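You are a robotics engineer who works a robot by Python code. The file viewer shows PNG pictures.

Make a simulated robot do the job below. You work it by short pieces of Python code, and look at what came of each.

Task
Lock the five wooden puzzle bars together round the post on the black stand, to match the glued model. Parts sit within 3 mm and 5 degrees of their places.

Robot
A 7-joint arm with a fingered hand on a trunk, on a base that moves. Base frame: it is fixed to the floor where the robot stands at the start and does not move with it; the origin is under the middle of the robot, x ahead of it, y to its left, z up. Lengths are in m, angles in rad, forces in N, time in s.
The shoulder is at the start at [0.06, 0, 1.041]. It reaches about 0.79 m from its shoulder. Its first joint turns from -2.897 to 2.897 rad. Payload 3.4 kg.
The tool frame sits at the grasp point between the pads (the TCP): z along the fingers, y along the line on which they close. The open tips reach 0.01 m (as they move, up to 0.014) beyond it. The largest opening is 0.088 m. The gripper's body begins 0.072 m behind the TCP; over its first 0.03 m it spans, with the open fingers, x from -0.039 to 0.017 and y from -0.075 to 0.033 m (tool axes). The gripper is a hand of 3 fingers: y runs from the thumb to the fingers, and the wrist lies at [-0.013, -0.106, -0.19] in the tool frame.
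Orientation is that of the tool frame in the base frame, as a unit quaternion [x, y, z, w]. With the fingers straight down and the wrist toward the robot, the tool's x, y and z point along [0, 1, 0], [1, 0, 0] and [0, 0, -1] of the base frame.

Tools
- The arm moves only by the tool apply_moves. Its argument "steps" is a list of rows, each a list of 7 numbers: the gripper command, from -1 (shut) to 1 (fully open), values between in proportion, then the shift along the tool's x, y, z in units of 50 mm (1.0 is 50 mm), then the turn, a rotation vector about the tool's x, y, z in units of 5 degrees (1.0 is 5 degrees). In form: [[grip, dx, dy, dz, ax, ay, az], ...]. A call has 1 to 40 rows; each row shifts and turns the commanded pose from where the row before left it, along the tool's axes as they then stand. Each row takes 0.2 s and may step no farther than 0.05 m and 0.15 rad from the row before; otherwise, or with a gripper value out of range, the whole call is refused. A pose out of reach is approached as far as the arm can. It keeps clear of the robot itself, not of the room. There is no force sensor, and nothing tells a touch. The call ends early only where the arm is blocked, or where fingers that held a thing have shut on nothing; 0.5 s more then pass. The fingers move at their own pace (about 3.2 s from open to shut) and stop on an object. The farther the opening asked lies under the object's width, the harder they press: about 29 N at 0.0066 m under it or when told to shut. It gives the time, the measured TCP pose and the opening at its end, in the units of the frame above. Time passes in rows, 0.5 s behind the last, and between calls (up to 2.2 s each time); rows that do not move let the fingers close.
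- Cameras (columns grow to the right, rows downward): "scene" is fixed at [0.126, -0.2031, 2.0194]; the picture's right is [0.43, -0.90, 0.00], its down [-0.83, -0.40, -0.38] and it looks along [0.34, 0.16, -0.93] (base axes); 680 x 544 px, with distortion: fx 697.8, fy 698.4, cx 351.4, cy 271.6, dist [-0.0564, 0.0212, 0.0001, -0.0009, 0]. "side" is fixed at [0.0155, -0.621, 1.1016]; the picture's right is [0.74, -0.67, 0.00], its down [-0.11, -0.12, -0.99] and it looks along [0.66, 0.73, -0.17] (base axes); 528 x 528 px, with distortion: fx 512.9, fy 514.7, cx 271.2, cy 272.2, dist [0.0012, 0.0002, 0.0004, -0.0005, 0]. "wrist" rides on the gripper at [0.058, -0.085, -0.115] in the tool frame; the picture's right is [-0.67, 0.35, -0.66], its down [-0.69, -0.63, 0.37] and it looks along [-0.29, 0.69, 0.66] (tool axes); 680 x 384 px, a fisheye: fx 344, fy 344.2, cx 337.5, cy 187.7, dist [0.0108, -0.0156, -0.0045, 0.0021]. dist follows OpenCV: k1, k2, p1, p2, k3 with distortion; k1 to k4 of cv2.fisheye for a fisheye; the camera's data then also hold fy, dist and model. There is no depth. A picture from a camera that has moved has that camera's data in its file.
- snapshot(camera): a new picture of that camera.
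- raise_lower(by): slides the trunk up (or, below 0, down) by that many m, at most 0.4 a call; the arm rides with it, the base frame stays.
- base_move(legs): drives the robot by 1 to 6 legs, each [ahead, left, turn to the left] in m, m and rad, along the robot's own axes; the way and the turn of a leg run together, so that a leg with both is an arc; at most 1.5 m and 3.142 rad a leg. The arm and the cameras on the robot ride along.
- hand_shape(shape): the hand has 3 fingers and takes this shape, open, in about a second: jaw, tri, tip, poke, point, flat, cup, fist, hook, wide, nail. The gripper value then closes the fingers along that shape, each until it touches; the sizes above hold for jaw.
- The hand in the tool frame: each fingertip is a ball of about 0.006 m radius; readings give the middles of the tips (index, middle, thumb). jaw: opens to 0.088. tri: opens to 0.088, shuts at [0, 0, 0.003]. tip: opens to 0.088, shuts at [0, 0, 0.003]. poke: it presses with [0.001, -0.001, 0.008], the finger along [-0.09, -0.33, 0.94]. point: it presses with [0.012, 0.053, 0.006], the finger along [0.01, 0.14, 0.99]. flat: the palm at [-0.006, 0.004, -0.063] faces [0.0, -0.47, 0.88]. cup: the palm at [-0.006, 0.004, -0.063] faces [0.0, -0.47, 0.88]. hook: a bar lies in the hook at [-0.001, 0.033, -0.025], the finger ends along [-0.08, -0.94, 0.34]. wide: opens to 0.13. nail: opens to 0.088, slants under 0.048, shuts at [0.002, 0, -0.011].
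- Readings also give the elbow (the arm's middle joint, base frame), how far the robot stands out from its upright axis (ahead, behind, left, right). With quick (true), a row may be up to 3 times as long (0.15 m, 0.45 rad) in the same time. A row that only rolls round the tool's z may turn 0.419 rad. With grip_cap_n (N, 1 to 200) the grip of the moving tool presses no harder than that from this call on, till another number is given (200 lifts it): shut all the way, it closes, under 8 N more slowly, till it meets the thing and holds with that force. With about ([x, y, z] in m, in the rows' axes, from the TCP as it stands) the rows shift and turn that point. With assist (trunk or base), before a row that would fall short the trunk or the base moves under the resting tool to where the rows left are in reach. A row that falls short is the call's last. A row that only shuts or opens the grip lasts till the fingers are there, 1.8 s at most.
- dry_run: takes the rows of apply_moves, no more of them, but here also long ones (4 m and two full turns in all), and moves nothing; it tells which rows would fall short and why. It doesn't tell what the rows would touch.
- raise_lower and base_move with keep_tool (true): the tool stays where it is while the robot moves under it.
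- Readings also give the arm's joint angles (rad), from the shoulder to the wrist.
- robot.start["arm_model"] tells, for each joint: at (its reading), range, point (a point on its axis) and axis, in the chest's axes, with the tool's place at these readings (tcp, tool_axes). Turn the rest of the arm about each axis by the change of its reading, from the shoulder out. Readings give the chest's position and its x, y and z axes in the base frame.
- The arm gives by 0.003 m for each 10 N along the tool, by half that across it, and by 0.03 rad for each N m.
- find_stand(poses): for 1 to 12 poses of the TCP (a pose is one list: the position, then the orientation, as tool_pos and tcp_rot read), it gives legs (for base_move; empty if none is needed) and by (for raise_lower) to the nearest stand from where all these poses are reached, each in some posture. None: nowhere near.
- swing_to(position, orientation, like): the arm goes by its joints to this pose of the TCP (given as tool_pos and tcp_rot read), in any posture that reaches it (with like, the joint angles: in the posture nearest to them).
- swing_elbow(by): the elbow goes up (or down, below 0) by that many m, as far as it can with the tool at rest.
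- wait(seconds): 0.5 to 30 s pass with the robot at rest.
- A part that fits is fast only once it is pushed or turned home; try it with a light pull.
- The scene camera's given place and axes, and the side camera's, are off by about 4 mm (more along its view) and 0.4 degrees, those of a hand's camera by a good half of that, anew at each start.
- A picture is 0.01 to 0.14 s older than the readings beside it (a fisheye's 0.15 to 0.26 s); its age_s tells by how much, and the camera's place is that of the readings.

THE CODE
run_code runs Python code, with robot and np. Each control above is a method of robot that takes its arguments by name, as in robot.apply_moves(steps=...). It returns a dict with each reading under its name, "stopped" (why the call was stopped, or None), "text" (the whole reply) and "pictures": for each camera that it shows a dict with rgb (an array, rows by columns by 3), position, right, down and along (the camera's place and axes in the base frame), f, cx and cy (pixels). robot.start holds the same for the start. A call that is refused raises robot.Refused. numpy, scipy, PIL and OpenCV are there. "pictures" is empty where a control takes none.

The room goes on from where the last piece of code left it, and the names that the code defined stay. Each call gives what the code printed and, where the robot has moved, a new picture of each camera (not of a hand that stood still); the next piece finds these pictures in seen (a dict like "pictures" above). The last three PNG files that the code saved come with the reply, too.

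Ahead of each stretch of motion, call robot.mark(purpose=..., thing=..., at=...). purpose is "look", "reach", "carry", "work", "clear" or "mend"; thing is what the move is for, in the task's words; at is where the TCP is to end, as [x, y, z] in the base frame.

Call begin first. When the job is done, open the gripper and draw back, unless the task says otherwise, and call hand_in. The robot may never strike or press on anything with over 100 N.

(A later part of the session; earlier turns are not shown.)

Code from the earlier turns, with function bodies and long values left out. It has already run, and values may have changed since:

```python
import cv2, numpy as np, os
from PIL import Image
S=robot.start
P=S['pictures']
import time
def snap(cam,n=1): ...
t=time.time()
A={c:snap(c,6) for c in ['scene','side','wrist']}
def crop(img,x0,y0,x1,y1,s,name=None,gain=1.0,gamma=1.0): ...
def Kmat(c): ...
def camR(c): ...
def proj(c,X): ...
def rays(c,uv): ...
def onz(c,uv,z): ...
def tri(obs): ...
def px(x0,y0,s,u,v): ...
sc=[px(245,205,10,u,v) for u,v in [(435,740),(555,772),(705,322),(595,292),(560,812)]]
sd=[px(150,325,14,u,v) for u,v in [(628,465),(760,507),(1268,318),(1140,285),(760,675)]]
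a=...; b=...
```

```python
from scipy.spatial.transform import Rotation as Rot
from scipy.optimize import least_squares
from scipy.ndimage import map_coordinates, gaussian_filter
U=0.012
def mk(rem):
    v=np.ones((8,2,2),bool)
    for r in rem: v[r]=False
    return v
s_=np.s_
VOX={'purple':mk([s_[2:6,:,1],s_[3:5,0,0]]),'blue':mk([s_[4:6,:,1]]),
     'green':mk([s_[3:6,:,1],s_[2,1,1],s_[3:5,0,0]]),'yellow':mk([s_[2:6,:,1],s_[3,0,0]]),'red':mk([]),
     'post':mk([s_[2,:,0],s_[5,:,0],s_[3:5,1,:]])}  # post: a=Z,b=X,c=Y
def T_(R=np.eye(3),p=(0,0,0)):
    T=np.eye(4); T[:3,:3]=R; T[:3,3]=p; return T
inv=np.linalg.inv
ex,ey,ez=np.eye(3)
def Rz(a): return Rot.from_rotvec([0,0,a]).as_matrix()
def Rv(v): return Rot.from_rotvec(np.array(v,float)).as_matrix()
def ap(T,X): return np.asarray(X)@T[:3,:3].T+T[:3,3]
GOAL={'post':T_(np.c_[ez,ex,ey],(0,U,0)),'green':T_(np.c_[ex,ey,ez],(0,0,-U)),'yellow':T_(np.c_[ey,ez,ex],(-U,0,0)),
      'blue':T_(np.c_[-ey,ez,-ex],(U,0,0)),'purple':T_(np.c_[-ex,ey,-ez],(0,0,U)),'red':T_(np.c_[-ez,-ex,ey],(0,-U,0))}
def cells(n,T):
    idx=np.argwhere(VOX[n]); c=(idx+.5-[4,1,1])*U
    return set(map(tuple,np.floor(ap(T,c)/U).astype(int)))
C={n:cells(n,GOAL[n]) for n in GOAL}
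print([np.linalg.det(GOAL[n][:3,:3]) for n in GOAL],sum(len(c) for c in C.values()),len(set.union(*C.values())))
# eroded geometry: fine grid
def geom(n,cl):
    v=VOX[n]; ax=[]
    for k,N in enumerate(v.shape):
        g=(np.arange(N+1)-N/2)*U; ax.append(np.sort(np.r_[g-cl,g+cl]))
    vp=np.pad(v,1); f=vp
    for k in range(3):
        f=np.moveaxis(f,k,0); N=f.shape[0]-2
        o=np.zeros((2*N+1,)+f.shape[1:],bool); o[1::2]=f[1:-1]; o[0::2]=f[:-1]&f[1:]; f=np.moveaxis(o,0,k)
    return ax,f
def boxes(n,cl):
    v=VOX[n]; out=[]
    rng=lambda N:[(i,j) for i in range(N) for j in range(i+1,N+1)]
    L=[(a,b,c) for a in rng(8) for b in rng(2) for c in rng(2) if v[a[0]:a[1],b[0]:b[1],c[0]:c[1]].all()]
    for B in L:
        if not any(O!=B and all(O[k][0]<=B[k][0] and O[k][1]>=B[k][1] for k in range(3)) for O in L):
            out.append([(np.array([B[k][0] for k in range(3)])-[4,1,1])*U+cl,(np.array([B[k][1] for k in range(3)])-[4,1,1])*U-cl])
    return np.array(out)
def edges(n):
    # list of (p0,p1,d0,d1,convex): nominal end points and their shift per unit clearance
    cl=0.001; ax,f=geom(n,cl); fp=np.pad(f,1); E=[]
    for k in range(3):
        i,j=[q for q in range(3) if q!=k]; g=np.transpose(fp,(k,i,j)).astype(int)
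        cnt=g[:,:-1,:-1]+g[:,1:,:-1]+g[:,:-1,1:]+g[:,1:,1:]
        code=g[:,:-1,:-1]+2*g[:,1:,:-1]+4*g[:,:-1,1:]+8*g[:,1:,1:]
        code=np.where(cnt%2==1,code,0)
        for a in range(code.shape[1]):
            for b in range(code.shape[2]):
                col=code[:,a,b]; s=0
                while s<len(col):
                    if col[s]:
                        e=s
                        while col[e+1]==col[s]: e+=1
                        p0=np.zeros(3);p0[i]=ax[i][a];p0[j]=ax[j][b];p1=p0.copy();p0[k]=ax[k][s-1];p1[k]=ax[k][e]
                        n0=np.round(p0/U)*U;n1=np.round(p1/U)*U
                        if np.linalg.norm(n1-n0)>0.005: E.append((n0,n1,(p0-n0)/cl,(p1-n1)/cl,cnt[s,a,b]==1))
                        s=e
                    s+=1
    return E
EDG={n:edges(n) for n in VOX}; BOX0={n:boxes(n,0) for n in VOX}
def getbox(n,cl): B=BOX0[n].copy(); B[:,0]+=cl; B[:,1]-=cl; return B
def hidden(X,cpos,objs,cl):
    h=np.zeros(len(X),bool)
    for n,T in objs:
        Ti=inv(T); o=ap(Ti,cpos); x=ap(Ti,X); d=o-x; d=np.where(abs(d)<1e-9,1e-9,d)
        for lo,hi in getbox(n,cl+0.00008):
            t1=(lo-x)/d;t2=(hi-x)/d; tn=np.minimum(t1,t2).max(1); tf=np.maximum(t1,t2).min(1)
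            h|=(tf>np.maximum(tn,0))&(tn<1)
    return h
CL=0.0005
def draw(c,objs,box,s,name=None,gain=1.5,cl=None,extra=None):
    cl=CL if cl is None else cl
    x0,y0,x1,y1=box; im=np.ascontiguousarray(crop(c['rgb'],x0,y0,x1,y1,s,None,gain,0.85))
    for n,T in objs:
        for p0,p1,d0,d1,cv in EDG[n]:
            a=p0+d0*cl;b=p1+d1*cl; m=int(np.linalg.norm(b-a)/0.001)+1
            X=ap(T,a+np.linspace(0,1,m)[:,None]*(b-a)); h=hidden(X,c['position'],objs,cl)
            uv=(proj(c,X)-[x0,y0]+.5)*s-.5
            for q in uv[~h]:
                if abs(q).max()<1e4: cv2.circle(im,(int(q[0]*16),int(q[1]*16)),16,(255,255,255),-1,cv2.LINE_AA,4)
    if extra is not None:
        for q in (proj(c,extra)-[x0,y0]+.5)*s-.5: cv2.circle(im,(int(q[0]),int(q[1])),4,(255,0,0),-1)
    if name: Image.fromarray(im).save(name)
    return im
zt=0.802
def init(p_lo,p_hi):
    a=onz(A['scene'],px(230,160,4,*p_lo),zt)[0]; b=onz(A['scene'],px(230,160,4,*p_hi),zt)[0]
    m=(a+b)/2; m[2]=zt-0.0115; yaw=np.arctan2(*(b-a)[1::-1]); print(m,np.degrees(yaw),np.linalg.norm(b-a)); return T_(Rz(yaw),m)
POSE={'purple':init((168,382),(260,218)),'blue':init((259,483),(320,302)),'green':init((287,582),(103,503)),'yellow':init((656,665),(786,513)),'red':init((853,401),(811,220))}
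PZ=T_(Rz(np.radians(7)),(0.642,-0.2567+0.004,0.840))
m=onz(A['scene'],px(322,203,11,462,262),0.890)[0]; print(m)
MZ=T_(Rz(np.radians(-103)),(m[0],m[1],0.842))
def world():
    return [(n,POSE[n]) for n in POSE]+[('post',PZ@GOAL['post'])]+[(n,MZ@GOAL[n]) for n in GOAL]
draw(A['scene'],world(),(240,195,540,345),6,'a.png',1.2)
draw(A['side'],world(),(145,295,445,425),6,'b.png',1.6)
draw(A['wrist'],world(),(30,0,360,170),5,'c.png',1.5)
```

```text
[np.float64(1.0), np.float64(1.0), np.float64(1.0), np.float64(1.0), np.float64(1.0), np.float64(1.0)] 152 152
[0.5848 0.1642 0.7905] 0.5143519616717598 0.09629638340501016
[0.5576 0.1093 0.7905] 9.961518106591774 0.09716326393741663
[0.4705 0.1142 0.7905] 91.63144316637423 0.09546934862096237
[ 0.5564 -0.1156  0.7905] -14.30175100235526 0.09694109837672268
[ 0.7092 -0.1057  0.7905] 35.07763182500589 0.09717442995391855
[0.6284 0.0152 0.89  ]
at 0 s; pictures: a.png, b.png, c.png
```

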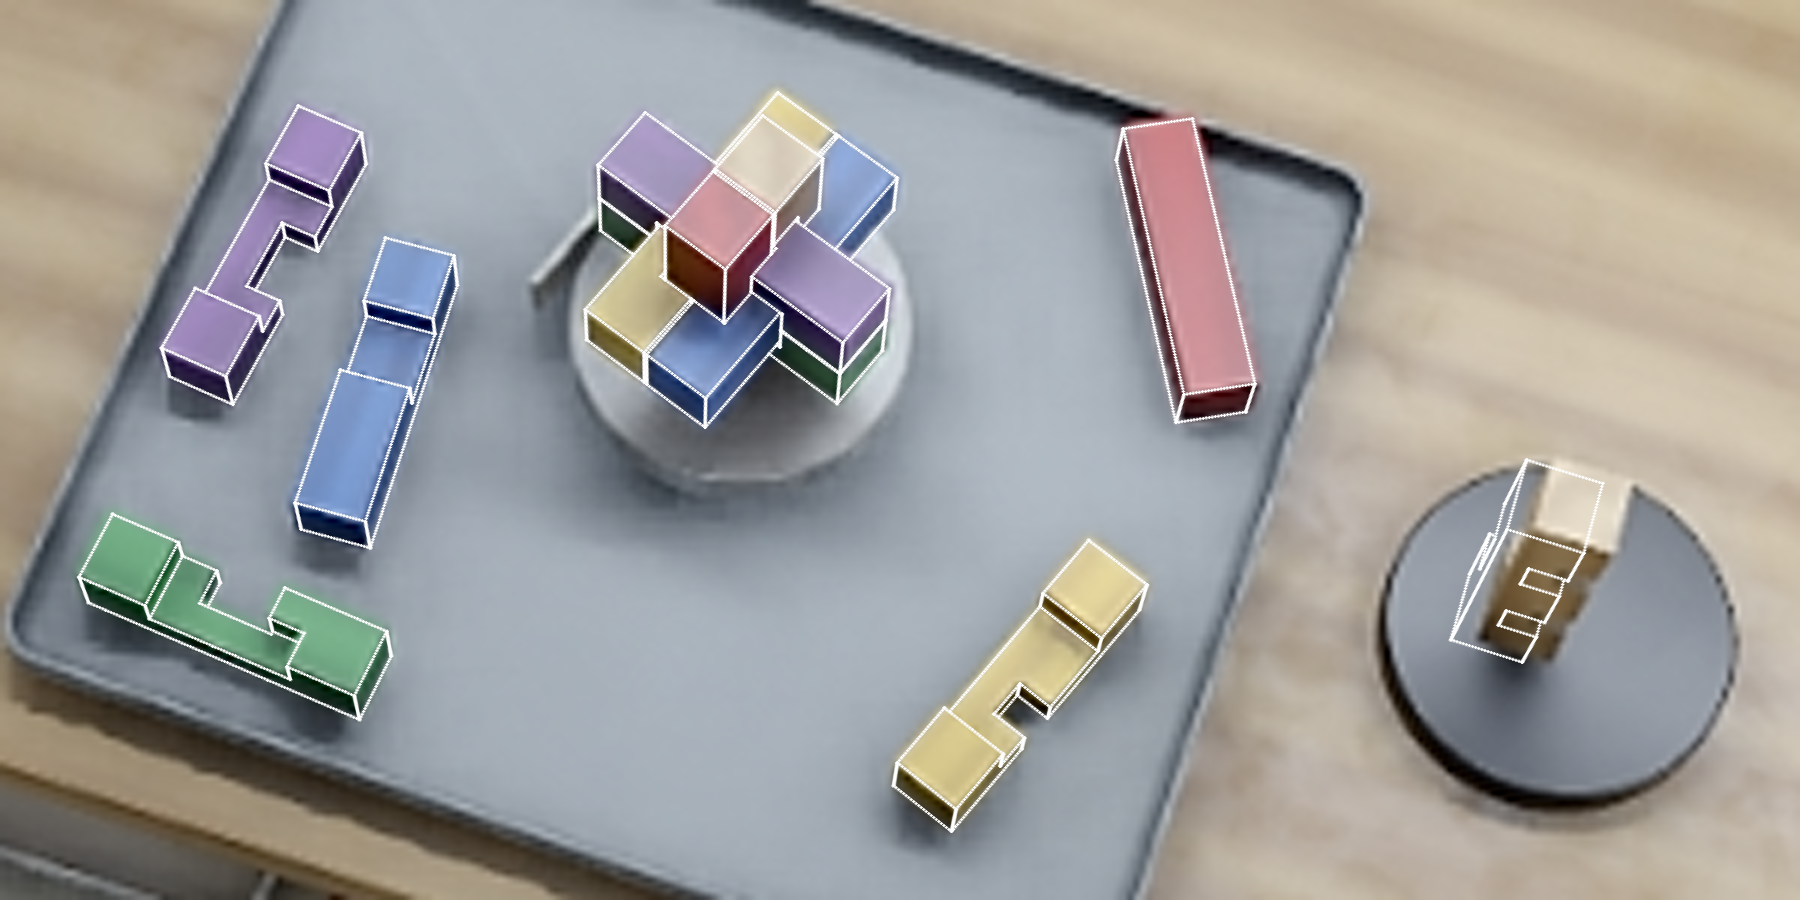

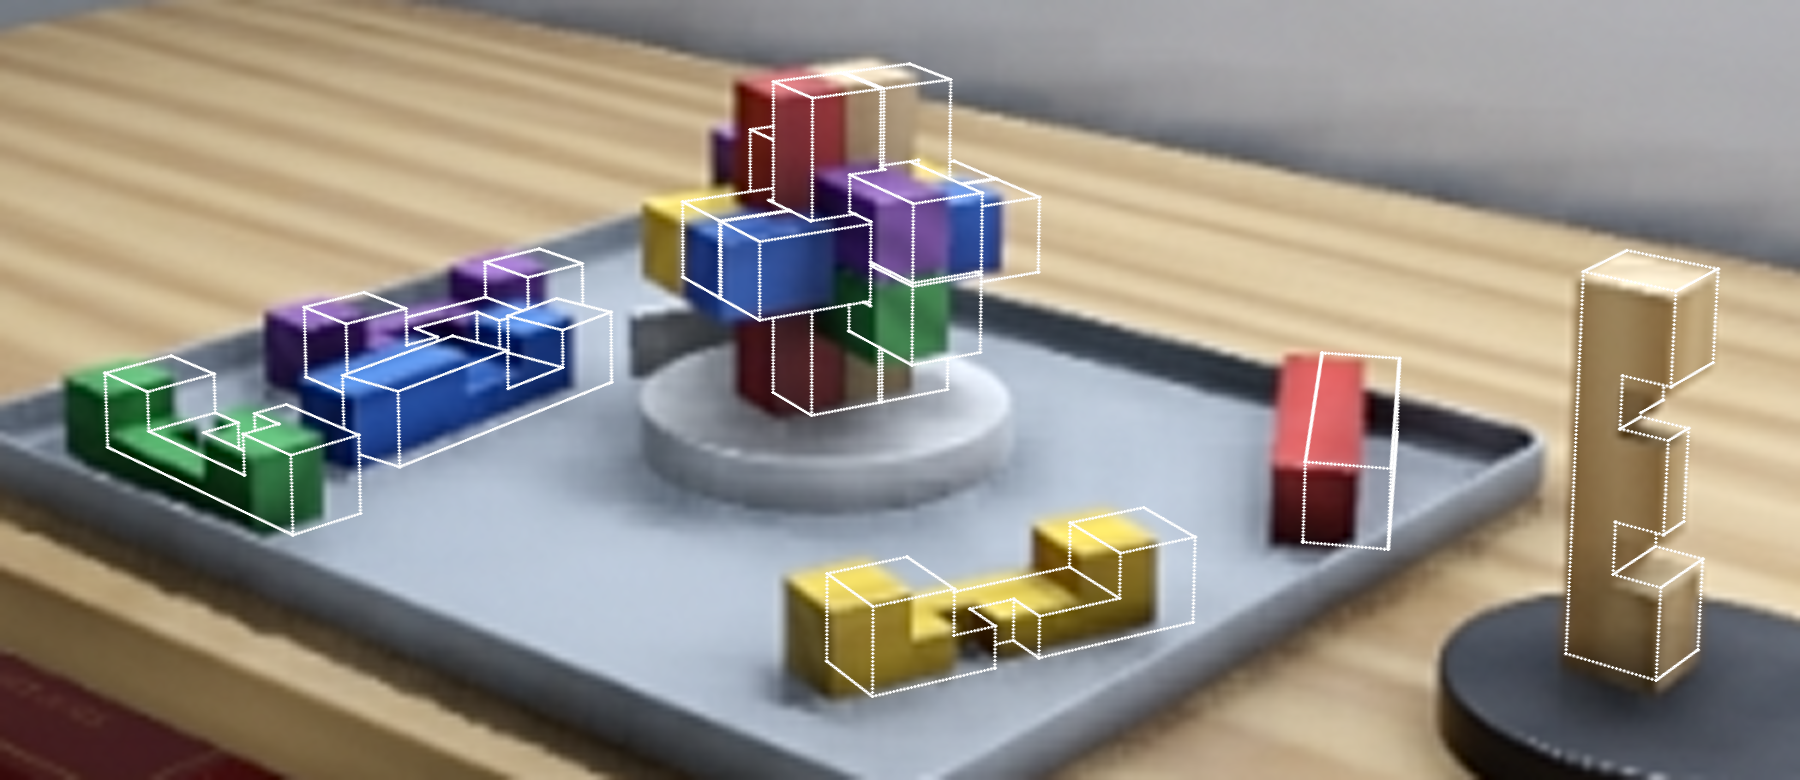

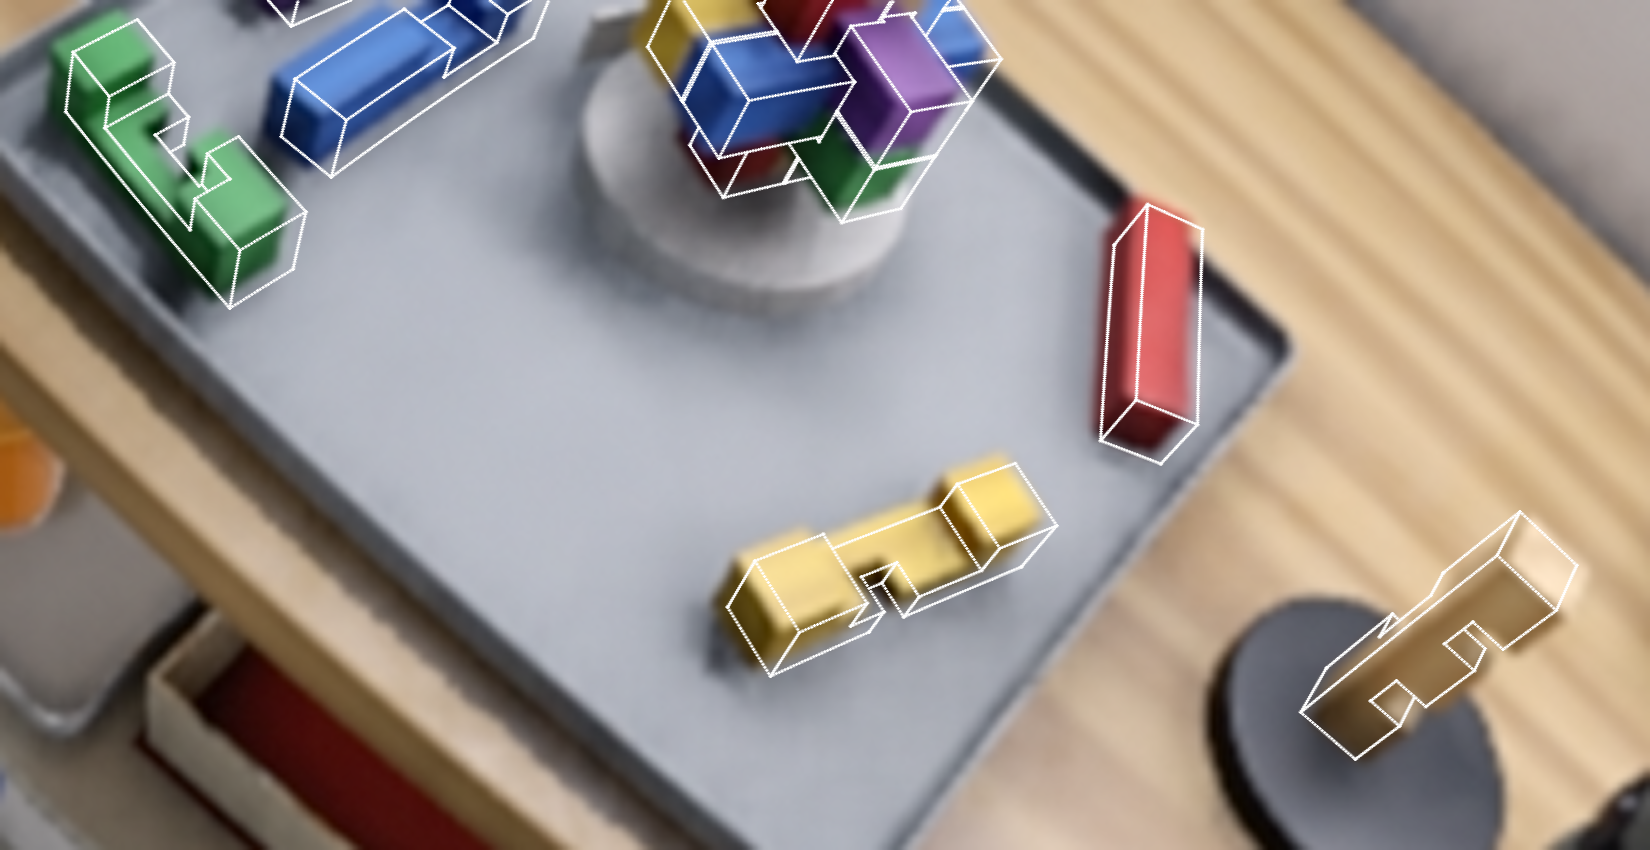

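```python
def D6(v): return T_(Rv(v[3:6]),v[:3])
def camT(c): return T_(camR(c).T,c['position'])
def withT(c,T):
    q=dict(c); q['position']=T[:3,3]; q['right'],q['down'],q['along']=T[:3,:3].T; return q
def lin(img):
    return (np.asarray(img,np.float32)/255)**2.2
def measure(c,objs,cl,R=3,use=None,mask=None,minsep=2.5,step=2.0,thr=0.10):
    # returns list per object of (p,d,normal,uv,w)
    if 'lin' not in c: c['lin']=lin(c['rgb'])
    H,W=c['rgb'].shape[:2]; rows=[]; allp=[]; eid=0
    for oi,(n,T) in enumerate(objs):
        for p0,p1,d0,d1,cv in EDG[n]:
            a=ap(T,p0+d0*cl);b=ap(T,p1+d1*cl); ab=proj(c,[a,b]); L=np.linalg.norm(ab[1]-ab[0]); eid+=1
            if L>900 or ((a+b)/2-c['position'])@c['along']<0.02: continue
            s=np.linspace(0,1,int(L*1.5)+2); allp.append(np.c_[a+s[:,None]*(b-a),np.full(len(s),eid),np.tile((b-a)/np.linalg.norm(b-a),(len(s),1))])
            if L<5 or (use is not None and oi not in use): continue
            m=max(1,int((L-4)/step)+1); s=(2+(np.arange(m)+.5)/m*(L-4))/L
            for t in s: rows.append(np.r_[oi,eid,p0+t*(p1-p0),d0+t*(d1-d0),a+t*(b-a),(b-a)/np.linalg.norm(b-a)])
    if not rows: return np.zeros((0,12))
    rows=np.array(rows); allp=np.vstack(allp)
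    rows=rows[~hidden(rows[:,8:11],c['position'],objs,cl)]; allp=allp[~hidden(allp[:,:3],c['position'],objs,cl)]
    uv=proj(c,rows[:,8:11]); tg=proj(c,rows[:,8:11]+1e-4*rows[:,11:14])-uv; tg/=np.linalg.norm(tg,axis=1)[:,None]; nr=np.c_[-tg[:,1],tg[:,0]]
    ok=(uv[:,0]>R+3)&(uv[:,0]<W-R-4)&(uv[:,1]>R+3)&(uv[:,1]<H-R-4)
    auv=proj(c,allp[:,:3]); sep=np.full(len(uv),99.)
    for i in np.where(ok)[0]:
        d=auv-uv[i]; k=(abs(d@tg[i])<0.8)&(allp[:,3]!=rows[i,1])
        if k.any(): sep[i]=abs(d[k]@nr[i]).min()
    ok&=sep>minsep
    if mask is not None:
        ok&=~mask[np.clip(uv[:,1].round().astype(int),0,H-1),np.clip(uv[:,0].round().astype(int),0,W-1)]
    rows,uv,tg,nr,sep=rows[ok],uv[ok],tg[ok],nr[ok],sep[ok]
    if len(rows)==0: return np.zeros((0,12))
    o=np.arange(-R-2,R+2.01,0.1); Q=uv[:,None,None,:]+o[None,:,None,None]*nr[:,None,None,:]+np.array([-1,-.5,0,.5,1])[None,None,:,None]*tg[:,None,None,:]
    pr=np.stack([map_coordinates(c['lin'][...,k],[Q[...,1],Q[...,0]],order=1,mode='nearest').mean(2) for k in range(3)],-1)
    g=gaussian_filter(pr,(0,6,0),order=(0,1,0),mode='nearest')*10
    y=g@[.3,.59,.11]; G=np.sqrt(y**2+0.15*((g-y[...,None])**2).sum(-1))
    out=[]
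    for i in range(len(rows)):
        r=min(R,max(1.2,sep[i]*0.5)); Gi=G[i]; pk=np.where((Gi[1:-1]>Gi[:-2])&(Gi[1:-1]>=Gi[2:])&(abs(o[1:-1])<=r))[0]+1
        if len(pk)==0: continue
        j=pk[np.argmax(Gi[pk]*np.exp(-0.5*(o[pk]/r)**2))]; rel=Gi[j]/((pr[i,j]@[.3,.59,.11])+0.01)
        if rel<thr: continue
        out.append(np.r_[rows[i,0],rows[i,2:8],nr[i],uv[i]+o[j]*nr[i],min(1,rel/0.3)])
    return np.array(out).reshape(-1,12)
PAR={}; PRI={}
def par(n,v,s,mean=None): PAR[n]=np.array(v,float); PRI[n]=(np.array(v if mean is None else mean,float),np.broadcast_to(np.array(s,float),PAR[n].shape).copy())
def vres(v,Pm):
    c=v['cam'](Pm); objs=v['objs'](Pm); M=v['M']; X=np.zeros((len(M),3))
    for oi in np.unique(M[:,0]).astype(int):
        k=M[:,0]==oi; X[k]=ap(objs[oi][1],M[k,1:4]+M[k,4:7]*np.where(abs(M[k,1:4])>0.0479,Pm['cl'][1],np.where((abs(M[k,1:4])>0.0119)&(np.arange(3)>0),Pm['cl'][0],Pm['cl'][2])))
    return ((proj(c,X)-M[:,9:11])*M[:,7:9]).sum(1)
def solve(views,free,Rs=(3,2),sig=0.6,verbose=True,remeasure=None,extra=None):
    sz=[len(PAR[n]) for n in free]; off=np.r_[0,np.cumsum(sz)]
    def unpack(x):
        Pm=dict(PAR)
        for i,n in enumerate(free): Pm[n]=x[off[i]:off[i+1]]
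        return Pm
    for R in Rs:
        for v in (views if remeasure is None else remeasure):
            v['M']=measure(v['cam'](PAR),v['objs'](PAR),CL,R,use=v.get('use'),mask=v.get('mask'),minsep=v.get('minsep',2.5),step=v.get('step',2.0),thr=v.get('thr',0.1))
        k=max(0.35,R/6)
        def f(x):
            Pm=unpack(x); r=[]
            for v in views:
                e=vres(v,Pm); e=np.sign(e)*k*np.sqrt(np.log1p((e/k)**2)); r.append(e*v['M'][:,11]/v.get('sig',sig))
            for n in free: r.append((Pm[n]-PRI[n][0])/PRI[n][1])
            if extra: r.append(extra(Pm))
            return np.concatenate(r)
        s=least_squares(f,np.concatenate([PAR[n] for n in free]),x_scale=1e-3,max_nfev=15)
        PAR.update({n:unpack(s.x)[n].copy() for n in free})
    sd=np.sqrt(np.diag(np.linalg.pinv(s.jac.T@s.jac)))
    if verbose:
        for v in views: e=vres(v,PAR); print(v['name'],len(e),'med|e| %.2f'%(np.median(abs(e)) if len(e) else -1),end='; ')
        print()
        for i,n in enumerate(free): print(n,np.round(PAR[n]*1000,1),'+-',np.round(sd[off[i]:off[i+1]]*1000,1))
for c in A.values(): c['lin']=lin(c['rgb']); c.pop('all',None)
par('scene',np.zeros(6),[.003,.003,.006,.005,.005,.005]); par('side',np.zeros(6),[.003,.003,.006,.005,.005,.005]); par('wrist',np.zeros(6),[.0017,.0017,.003,.003,.003,.003])
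par('cl',[.0005]*3,.002); par('zb',[0.7905],.02)
yawof=lambda T:np.arctan2(T[1,0],T[0,0])
for n in POSE: par(n,[POSE[n][0,3]-0.003,POSE[n][1,3]+0.006,yawof(POSE[n])],[.05,.05,.5])
par('PZ',[0.643,-0.2545,0.839,np.radians(7)],[.05,.05,.05,.5]); par('MZ',[MZ[0,3]-0.003,MZ[1,3]+0.006,0.842,yawof(MZ)],[.05,.05,.05,.5])
T4=lambda v:T_(Rz(v[3]),v[:3])
def tray(Pm,n): return T_(Rz(Pm[n][2]),(Pm[n][0],Pm[n][1],Pm['zb'][0]))
def w0(Pm,names=('purple','blue','green','yellow','red')):
    return [(n,tray(Pm,n)) for n in names]+[('post',T4(Pm['PZ'])@GOAL['post'])]+[(n,T4(Pm['MZ'])@GOAL[n]) for n in GOAL]
V0=[dict(name=k,cam=(lambda Pm,k=k:withT(A[k],camT(A[k])@D6(Pm[k]))),objs=w0) for k in A]
V0[2]['minsep']=4; V0[2]['thr']=0.06
PAR['scene'][3:5]=[0.0,-0.0052]; PAR['side'][3:5]=[0,0.005]
t=time.time()
solve(V0,['scene','side','wrist'],Rs=(4,3),verbose=False)
solve(V0,['scene','side','wrist','zb','PZ','MZ','cl']+list(POSE),Rs=(3,2,1.5)); print(time.time()-t)
draw(V0[0]['cam'](PAR),w0(PAR),(240,195,540,345),6,'a.png',1.2)
draw(V0[1]['cam'](PAR),w0(PAR),(145,295,445,425),6,'b.png',1.6)
draw(V0[2]['cam'](PAR),w0(PAR),(30,0,360,170),5,'c.png',1.5)
```

```text
scene 336 med|e| 0.11; side 506 med|e| 0.12; wrist 447 med|e| 0.13; 
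scene [-1.5  1.5  0.9 -1.3 -2.5 -3.2] +- [2.5 2.5 4.1 2.2 2.3 2.4]
side [ 1.9 -0.5  2.9  2.5  3.3 -0. ] +- [2.1 2.  2.6 1.5 2.5 1.2]
wrist [ 0.1 -0.  -0.2 -1.3  0.4  0.1] +- [1.5 1.5 2.2 2.2 1.9 2. ]
zb [793.5] +- [2.6]
PZ [ 641.  -256.4  842.   138.9] +- [ 2.7  1.9  2.4 14.5]
MZ [  622.1    17.8   845.8 -1778.6] +- [2.7 2.2 2.4 4. ]
cl [0.2 0.  0.3] +- [0.1 0.2 0.1]
purple [578.1 166.1  19.7] +- [2.8 2.6 8.3]
blue [550.8 111.8 167. ] +- [2.6 2.4 6.8]
green [ 465.2  116.6 1609.8] +- [2.4 2.4 4.8]
yellow [ 551.  -112.7 -241. ] +- [2.5 1.9 5.6]
red [ 703.7 -102.8  627.7] +- [3.  2.1 6.3]
4.754659414291382
at 0 s; pictures: a.png, b.png, c.png
```

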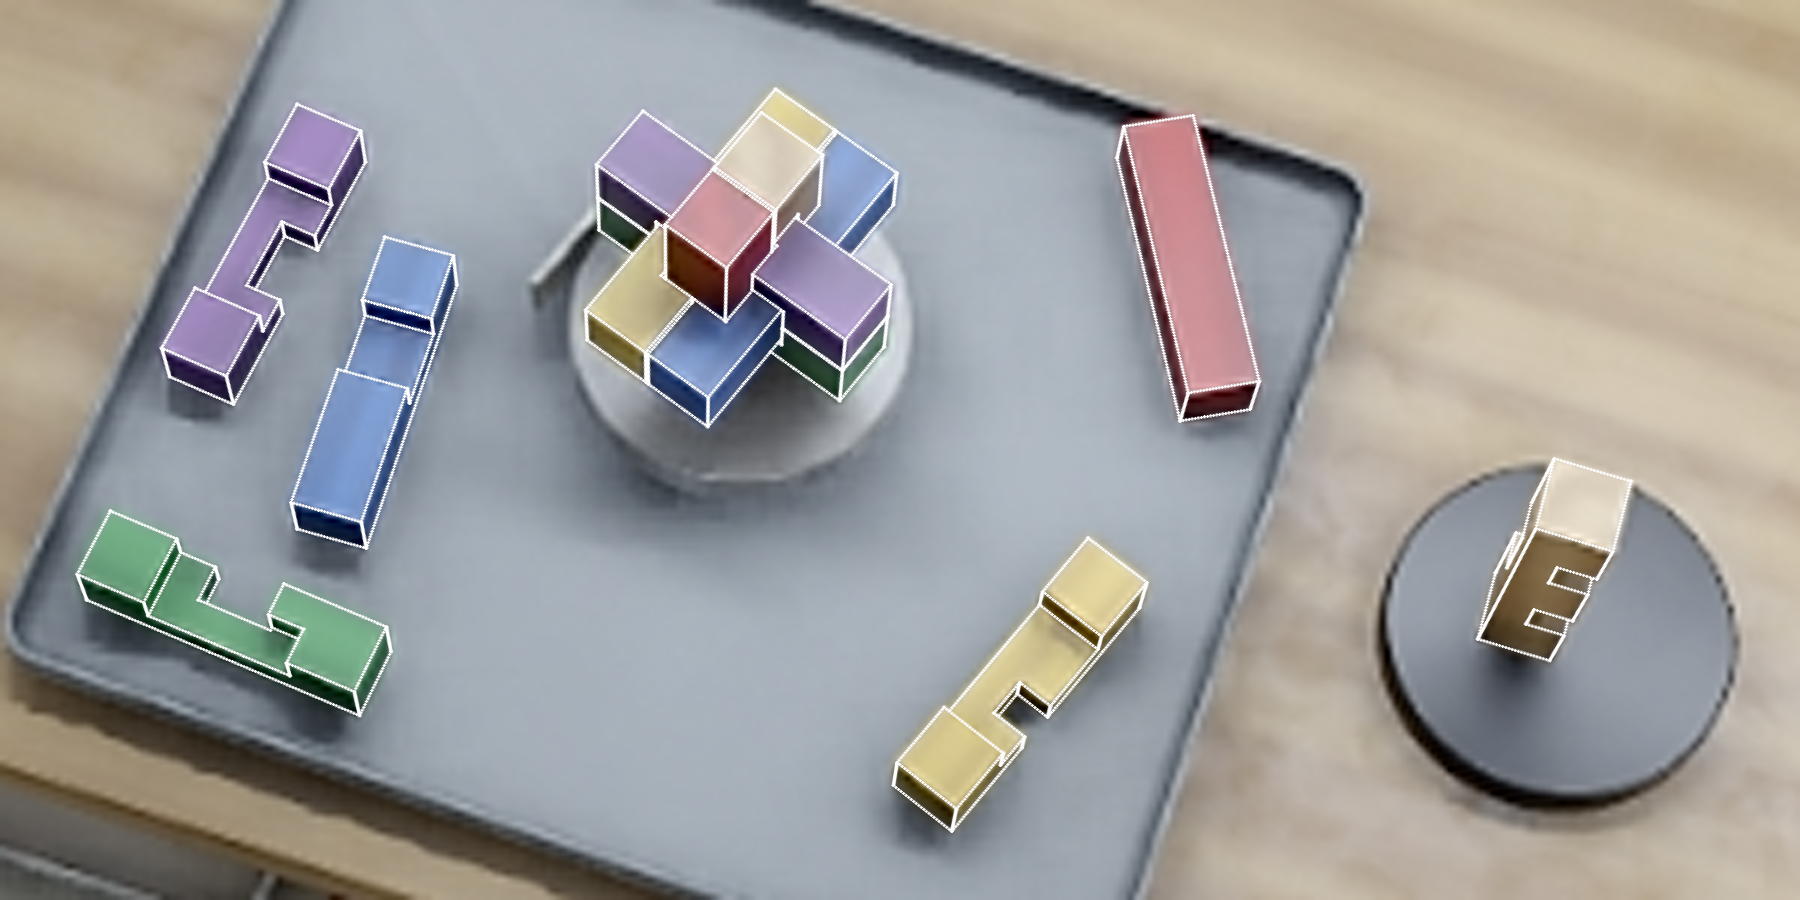

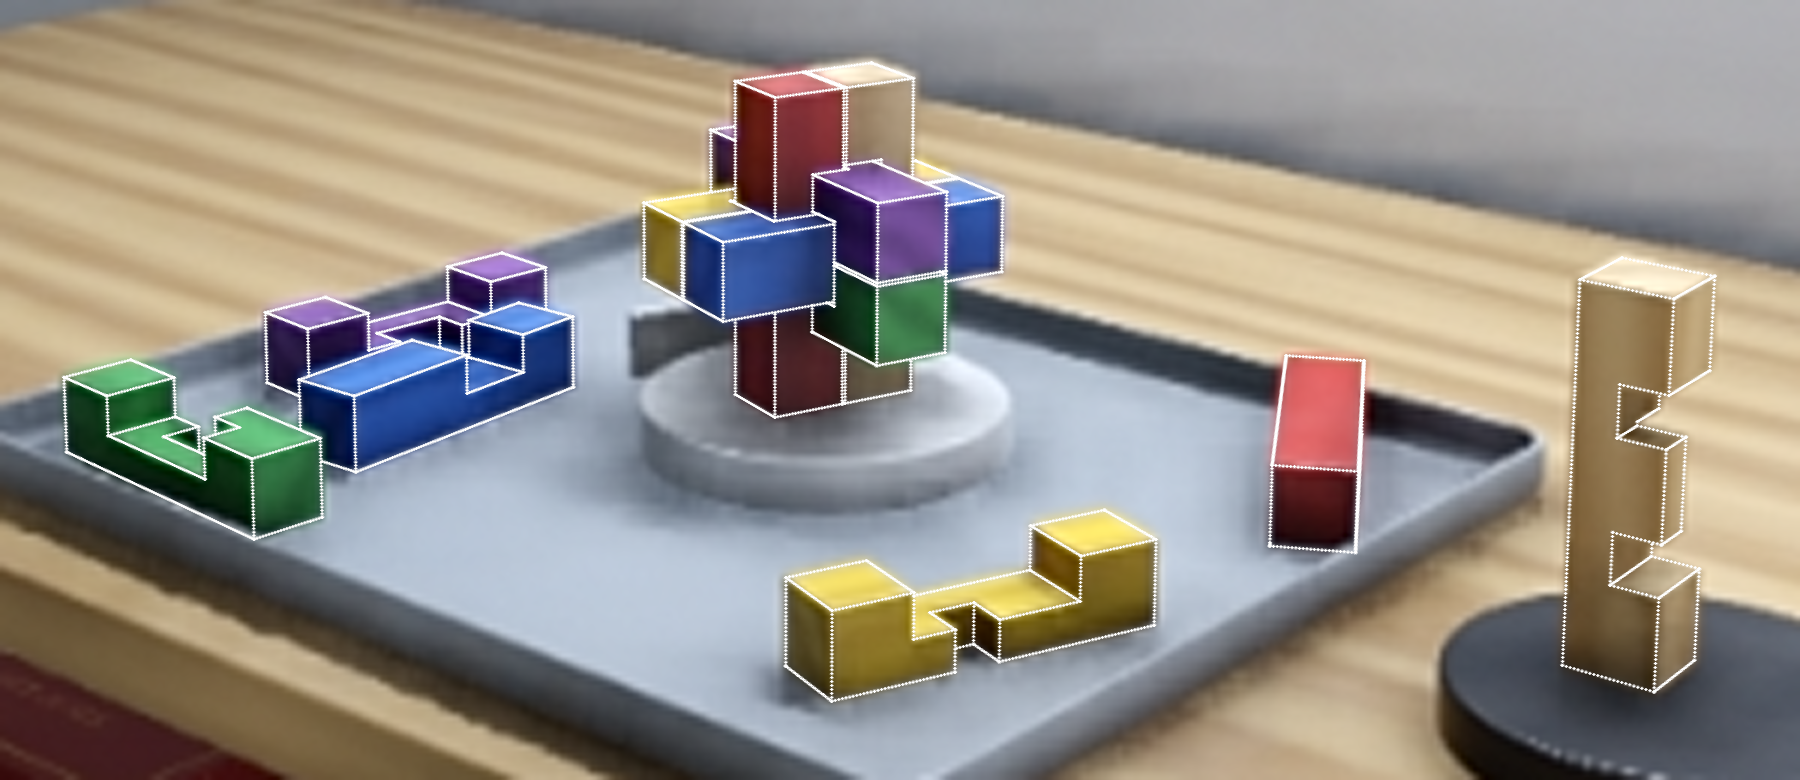

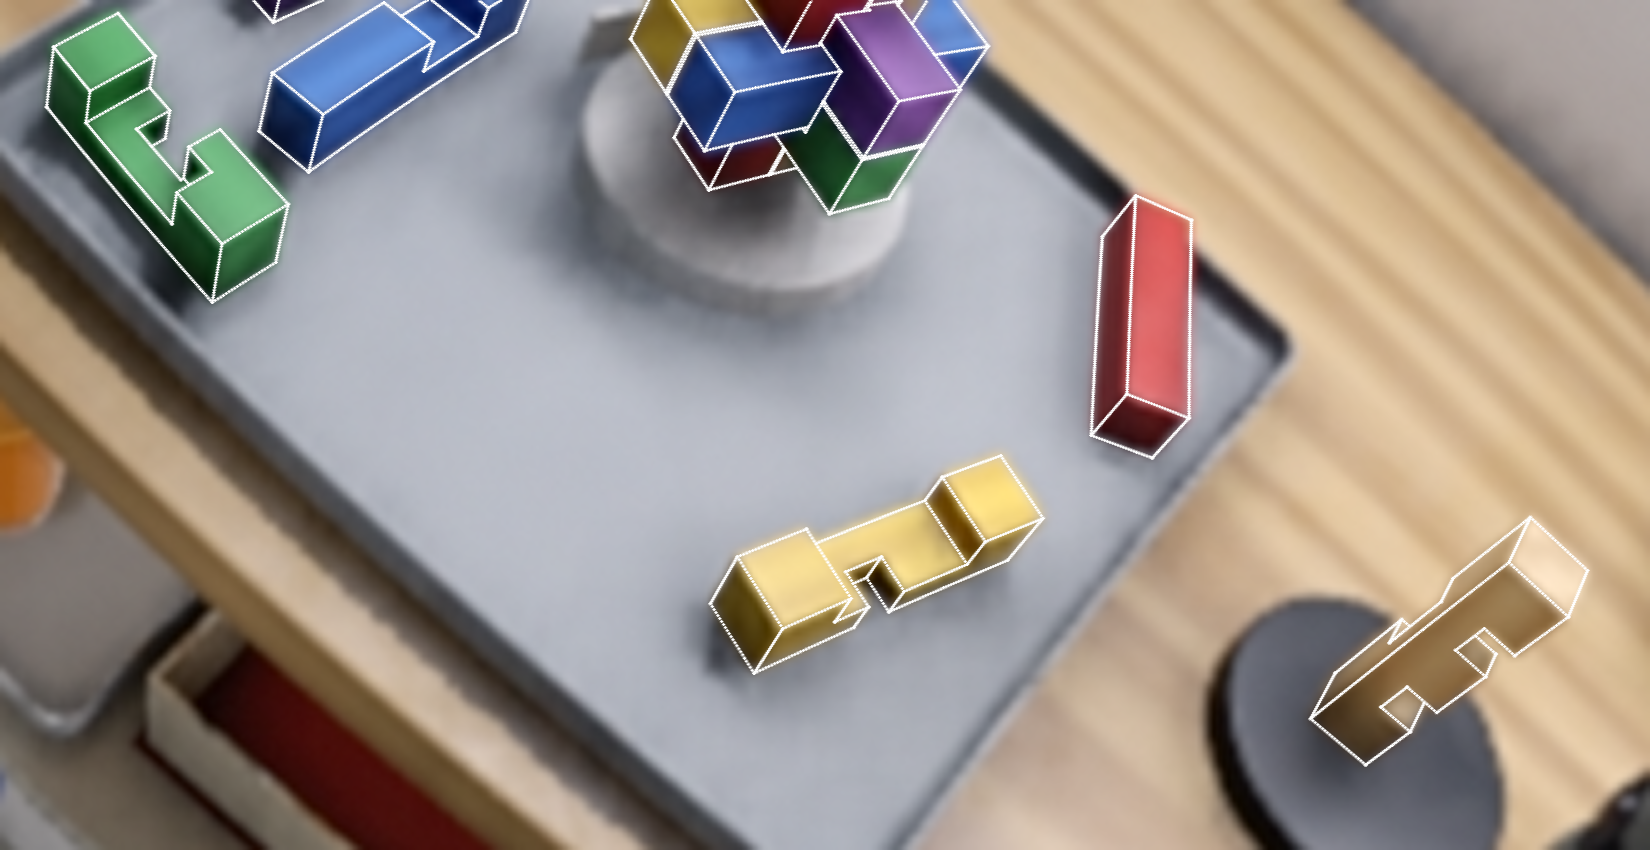

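```python
CL=0.0003
cs,cd,cw=[v['cam'](PAR) for v in V0]
print('tray corners')
for a,b in [((45,572),(38,305)),((765,822),(665,548)),((950,262),(1090,313))]:
    print(tri([(cs,px(230,160,4,*a)),(cd,px(130,290,4,*b))]))
print(onz(cs,px(230,160,4,277,47),0.795))
print('table edge',onz(cs,[[6,245],[340,349],[679,455],[136,24],[679,174]],0.778))
print('table edge side',onz(cd,[[0,330],[445,527]],0.778))
print('stand',onz(cs,[px(230,160,4,*q) for q in [(963,555),(1198,565),(1085,670),(1050,452)]],0.794))
print('model stand',onz(cs,[px(230,160,4,*q) for q in [(420,355),(648,355),(535,460),(395,328),(440,280)]],0.798))
print('router',onz(cs,[[570,246],[584,187],[590,340]],0.79))
crop(A['side']['rgb'],85,20,315,275,4,'a.png',2.5,0.7)
crop(A['scene']['rgb'],0,220,680,544,2.5,'b.png',1.8,0.7)
crop(A['wrist']['rgb'],0,0,680,384,2.5,'c.png',2,0.6)
print([m for m in dir(robot) if not m.startswith('_')])
```

```text
tray corners
(array([0.4249, 0.1743, 0.7929]), [np.float64(0.8), np.float64(0.8)])
(array([ 0.4628, -0.1761,  0.7943]), [np.float64(1.4), np.float64(1.4)])
(array([ 0.7564, -0.1434,  0.7943]), [np.float64(0.0), np.float64(0.0)])
[[0.7187 0.2066 0.795 ]]
table edge [[ 0.3284  0.6566  0.778 ]
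 [ 0.4289 -0.0289  0.778 ]
 [ 0.5157 -0.6507  0.778 ]
 [ 0.9065  0.7244  0.778 ]
 [ 1.0666 -0.4928  0.778 ]]
table edge side [[ 0.3243  0.6457  0.778 ]
 [ 0.4461 -0.3996  0.778 ]]
stand [[ 0.6188 -0.2068  0.794 ]
 [ 0.6624 -0.3078  0.794 ]
 [ 0.5914 -0.2789  0.794 ]
 [ 0.6849 -0.2243  0.794 ]]
model stand [[ 0.5975  0.0657  0.798 ]
 [ 0.6452 -0.0323  0.798 ]
 [ 0.5728 -0.0071  0.798 ]
 [ 0.6049  0.0828  0.798 ]
 [ 0.6372  0.0747  0.798 ]]
router [[ 0.8052 -0.3404  0.79  ]
 [ 0.9414 -0.3232  0.79  ]
 [ 0.6417 -0.4368  0.79  ]]
['Refused', 'start']
at 0 s; pictures: a.png, b.png, c.png
```

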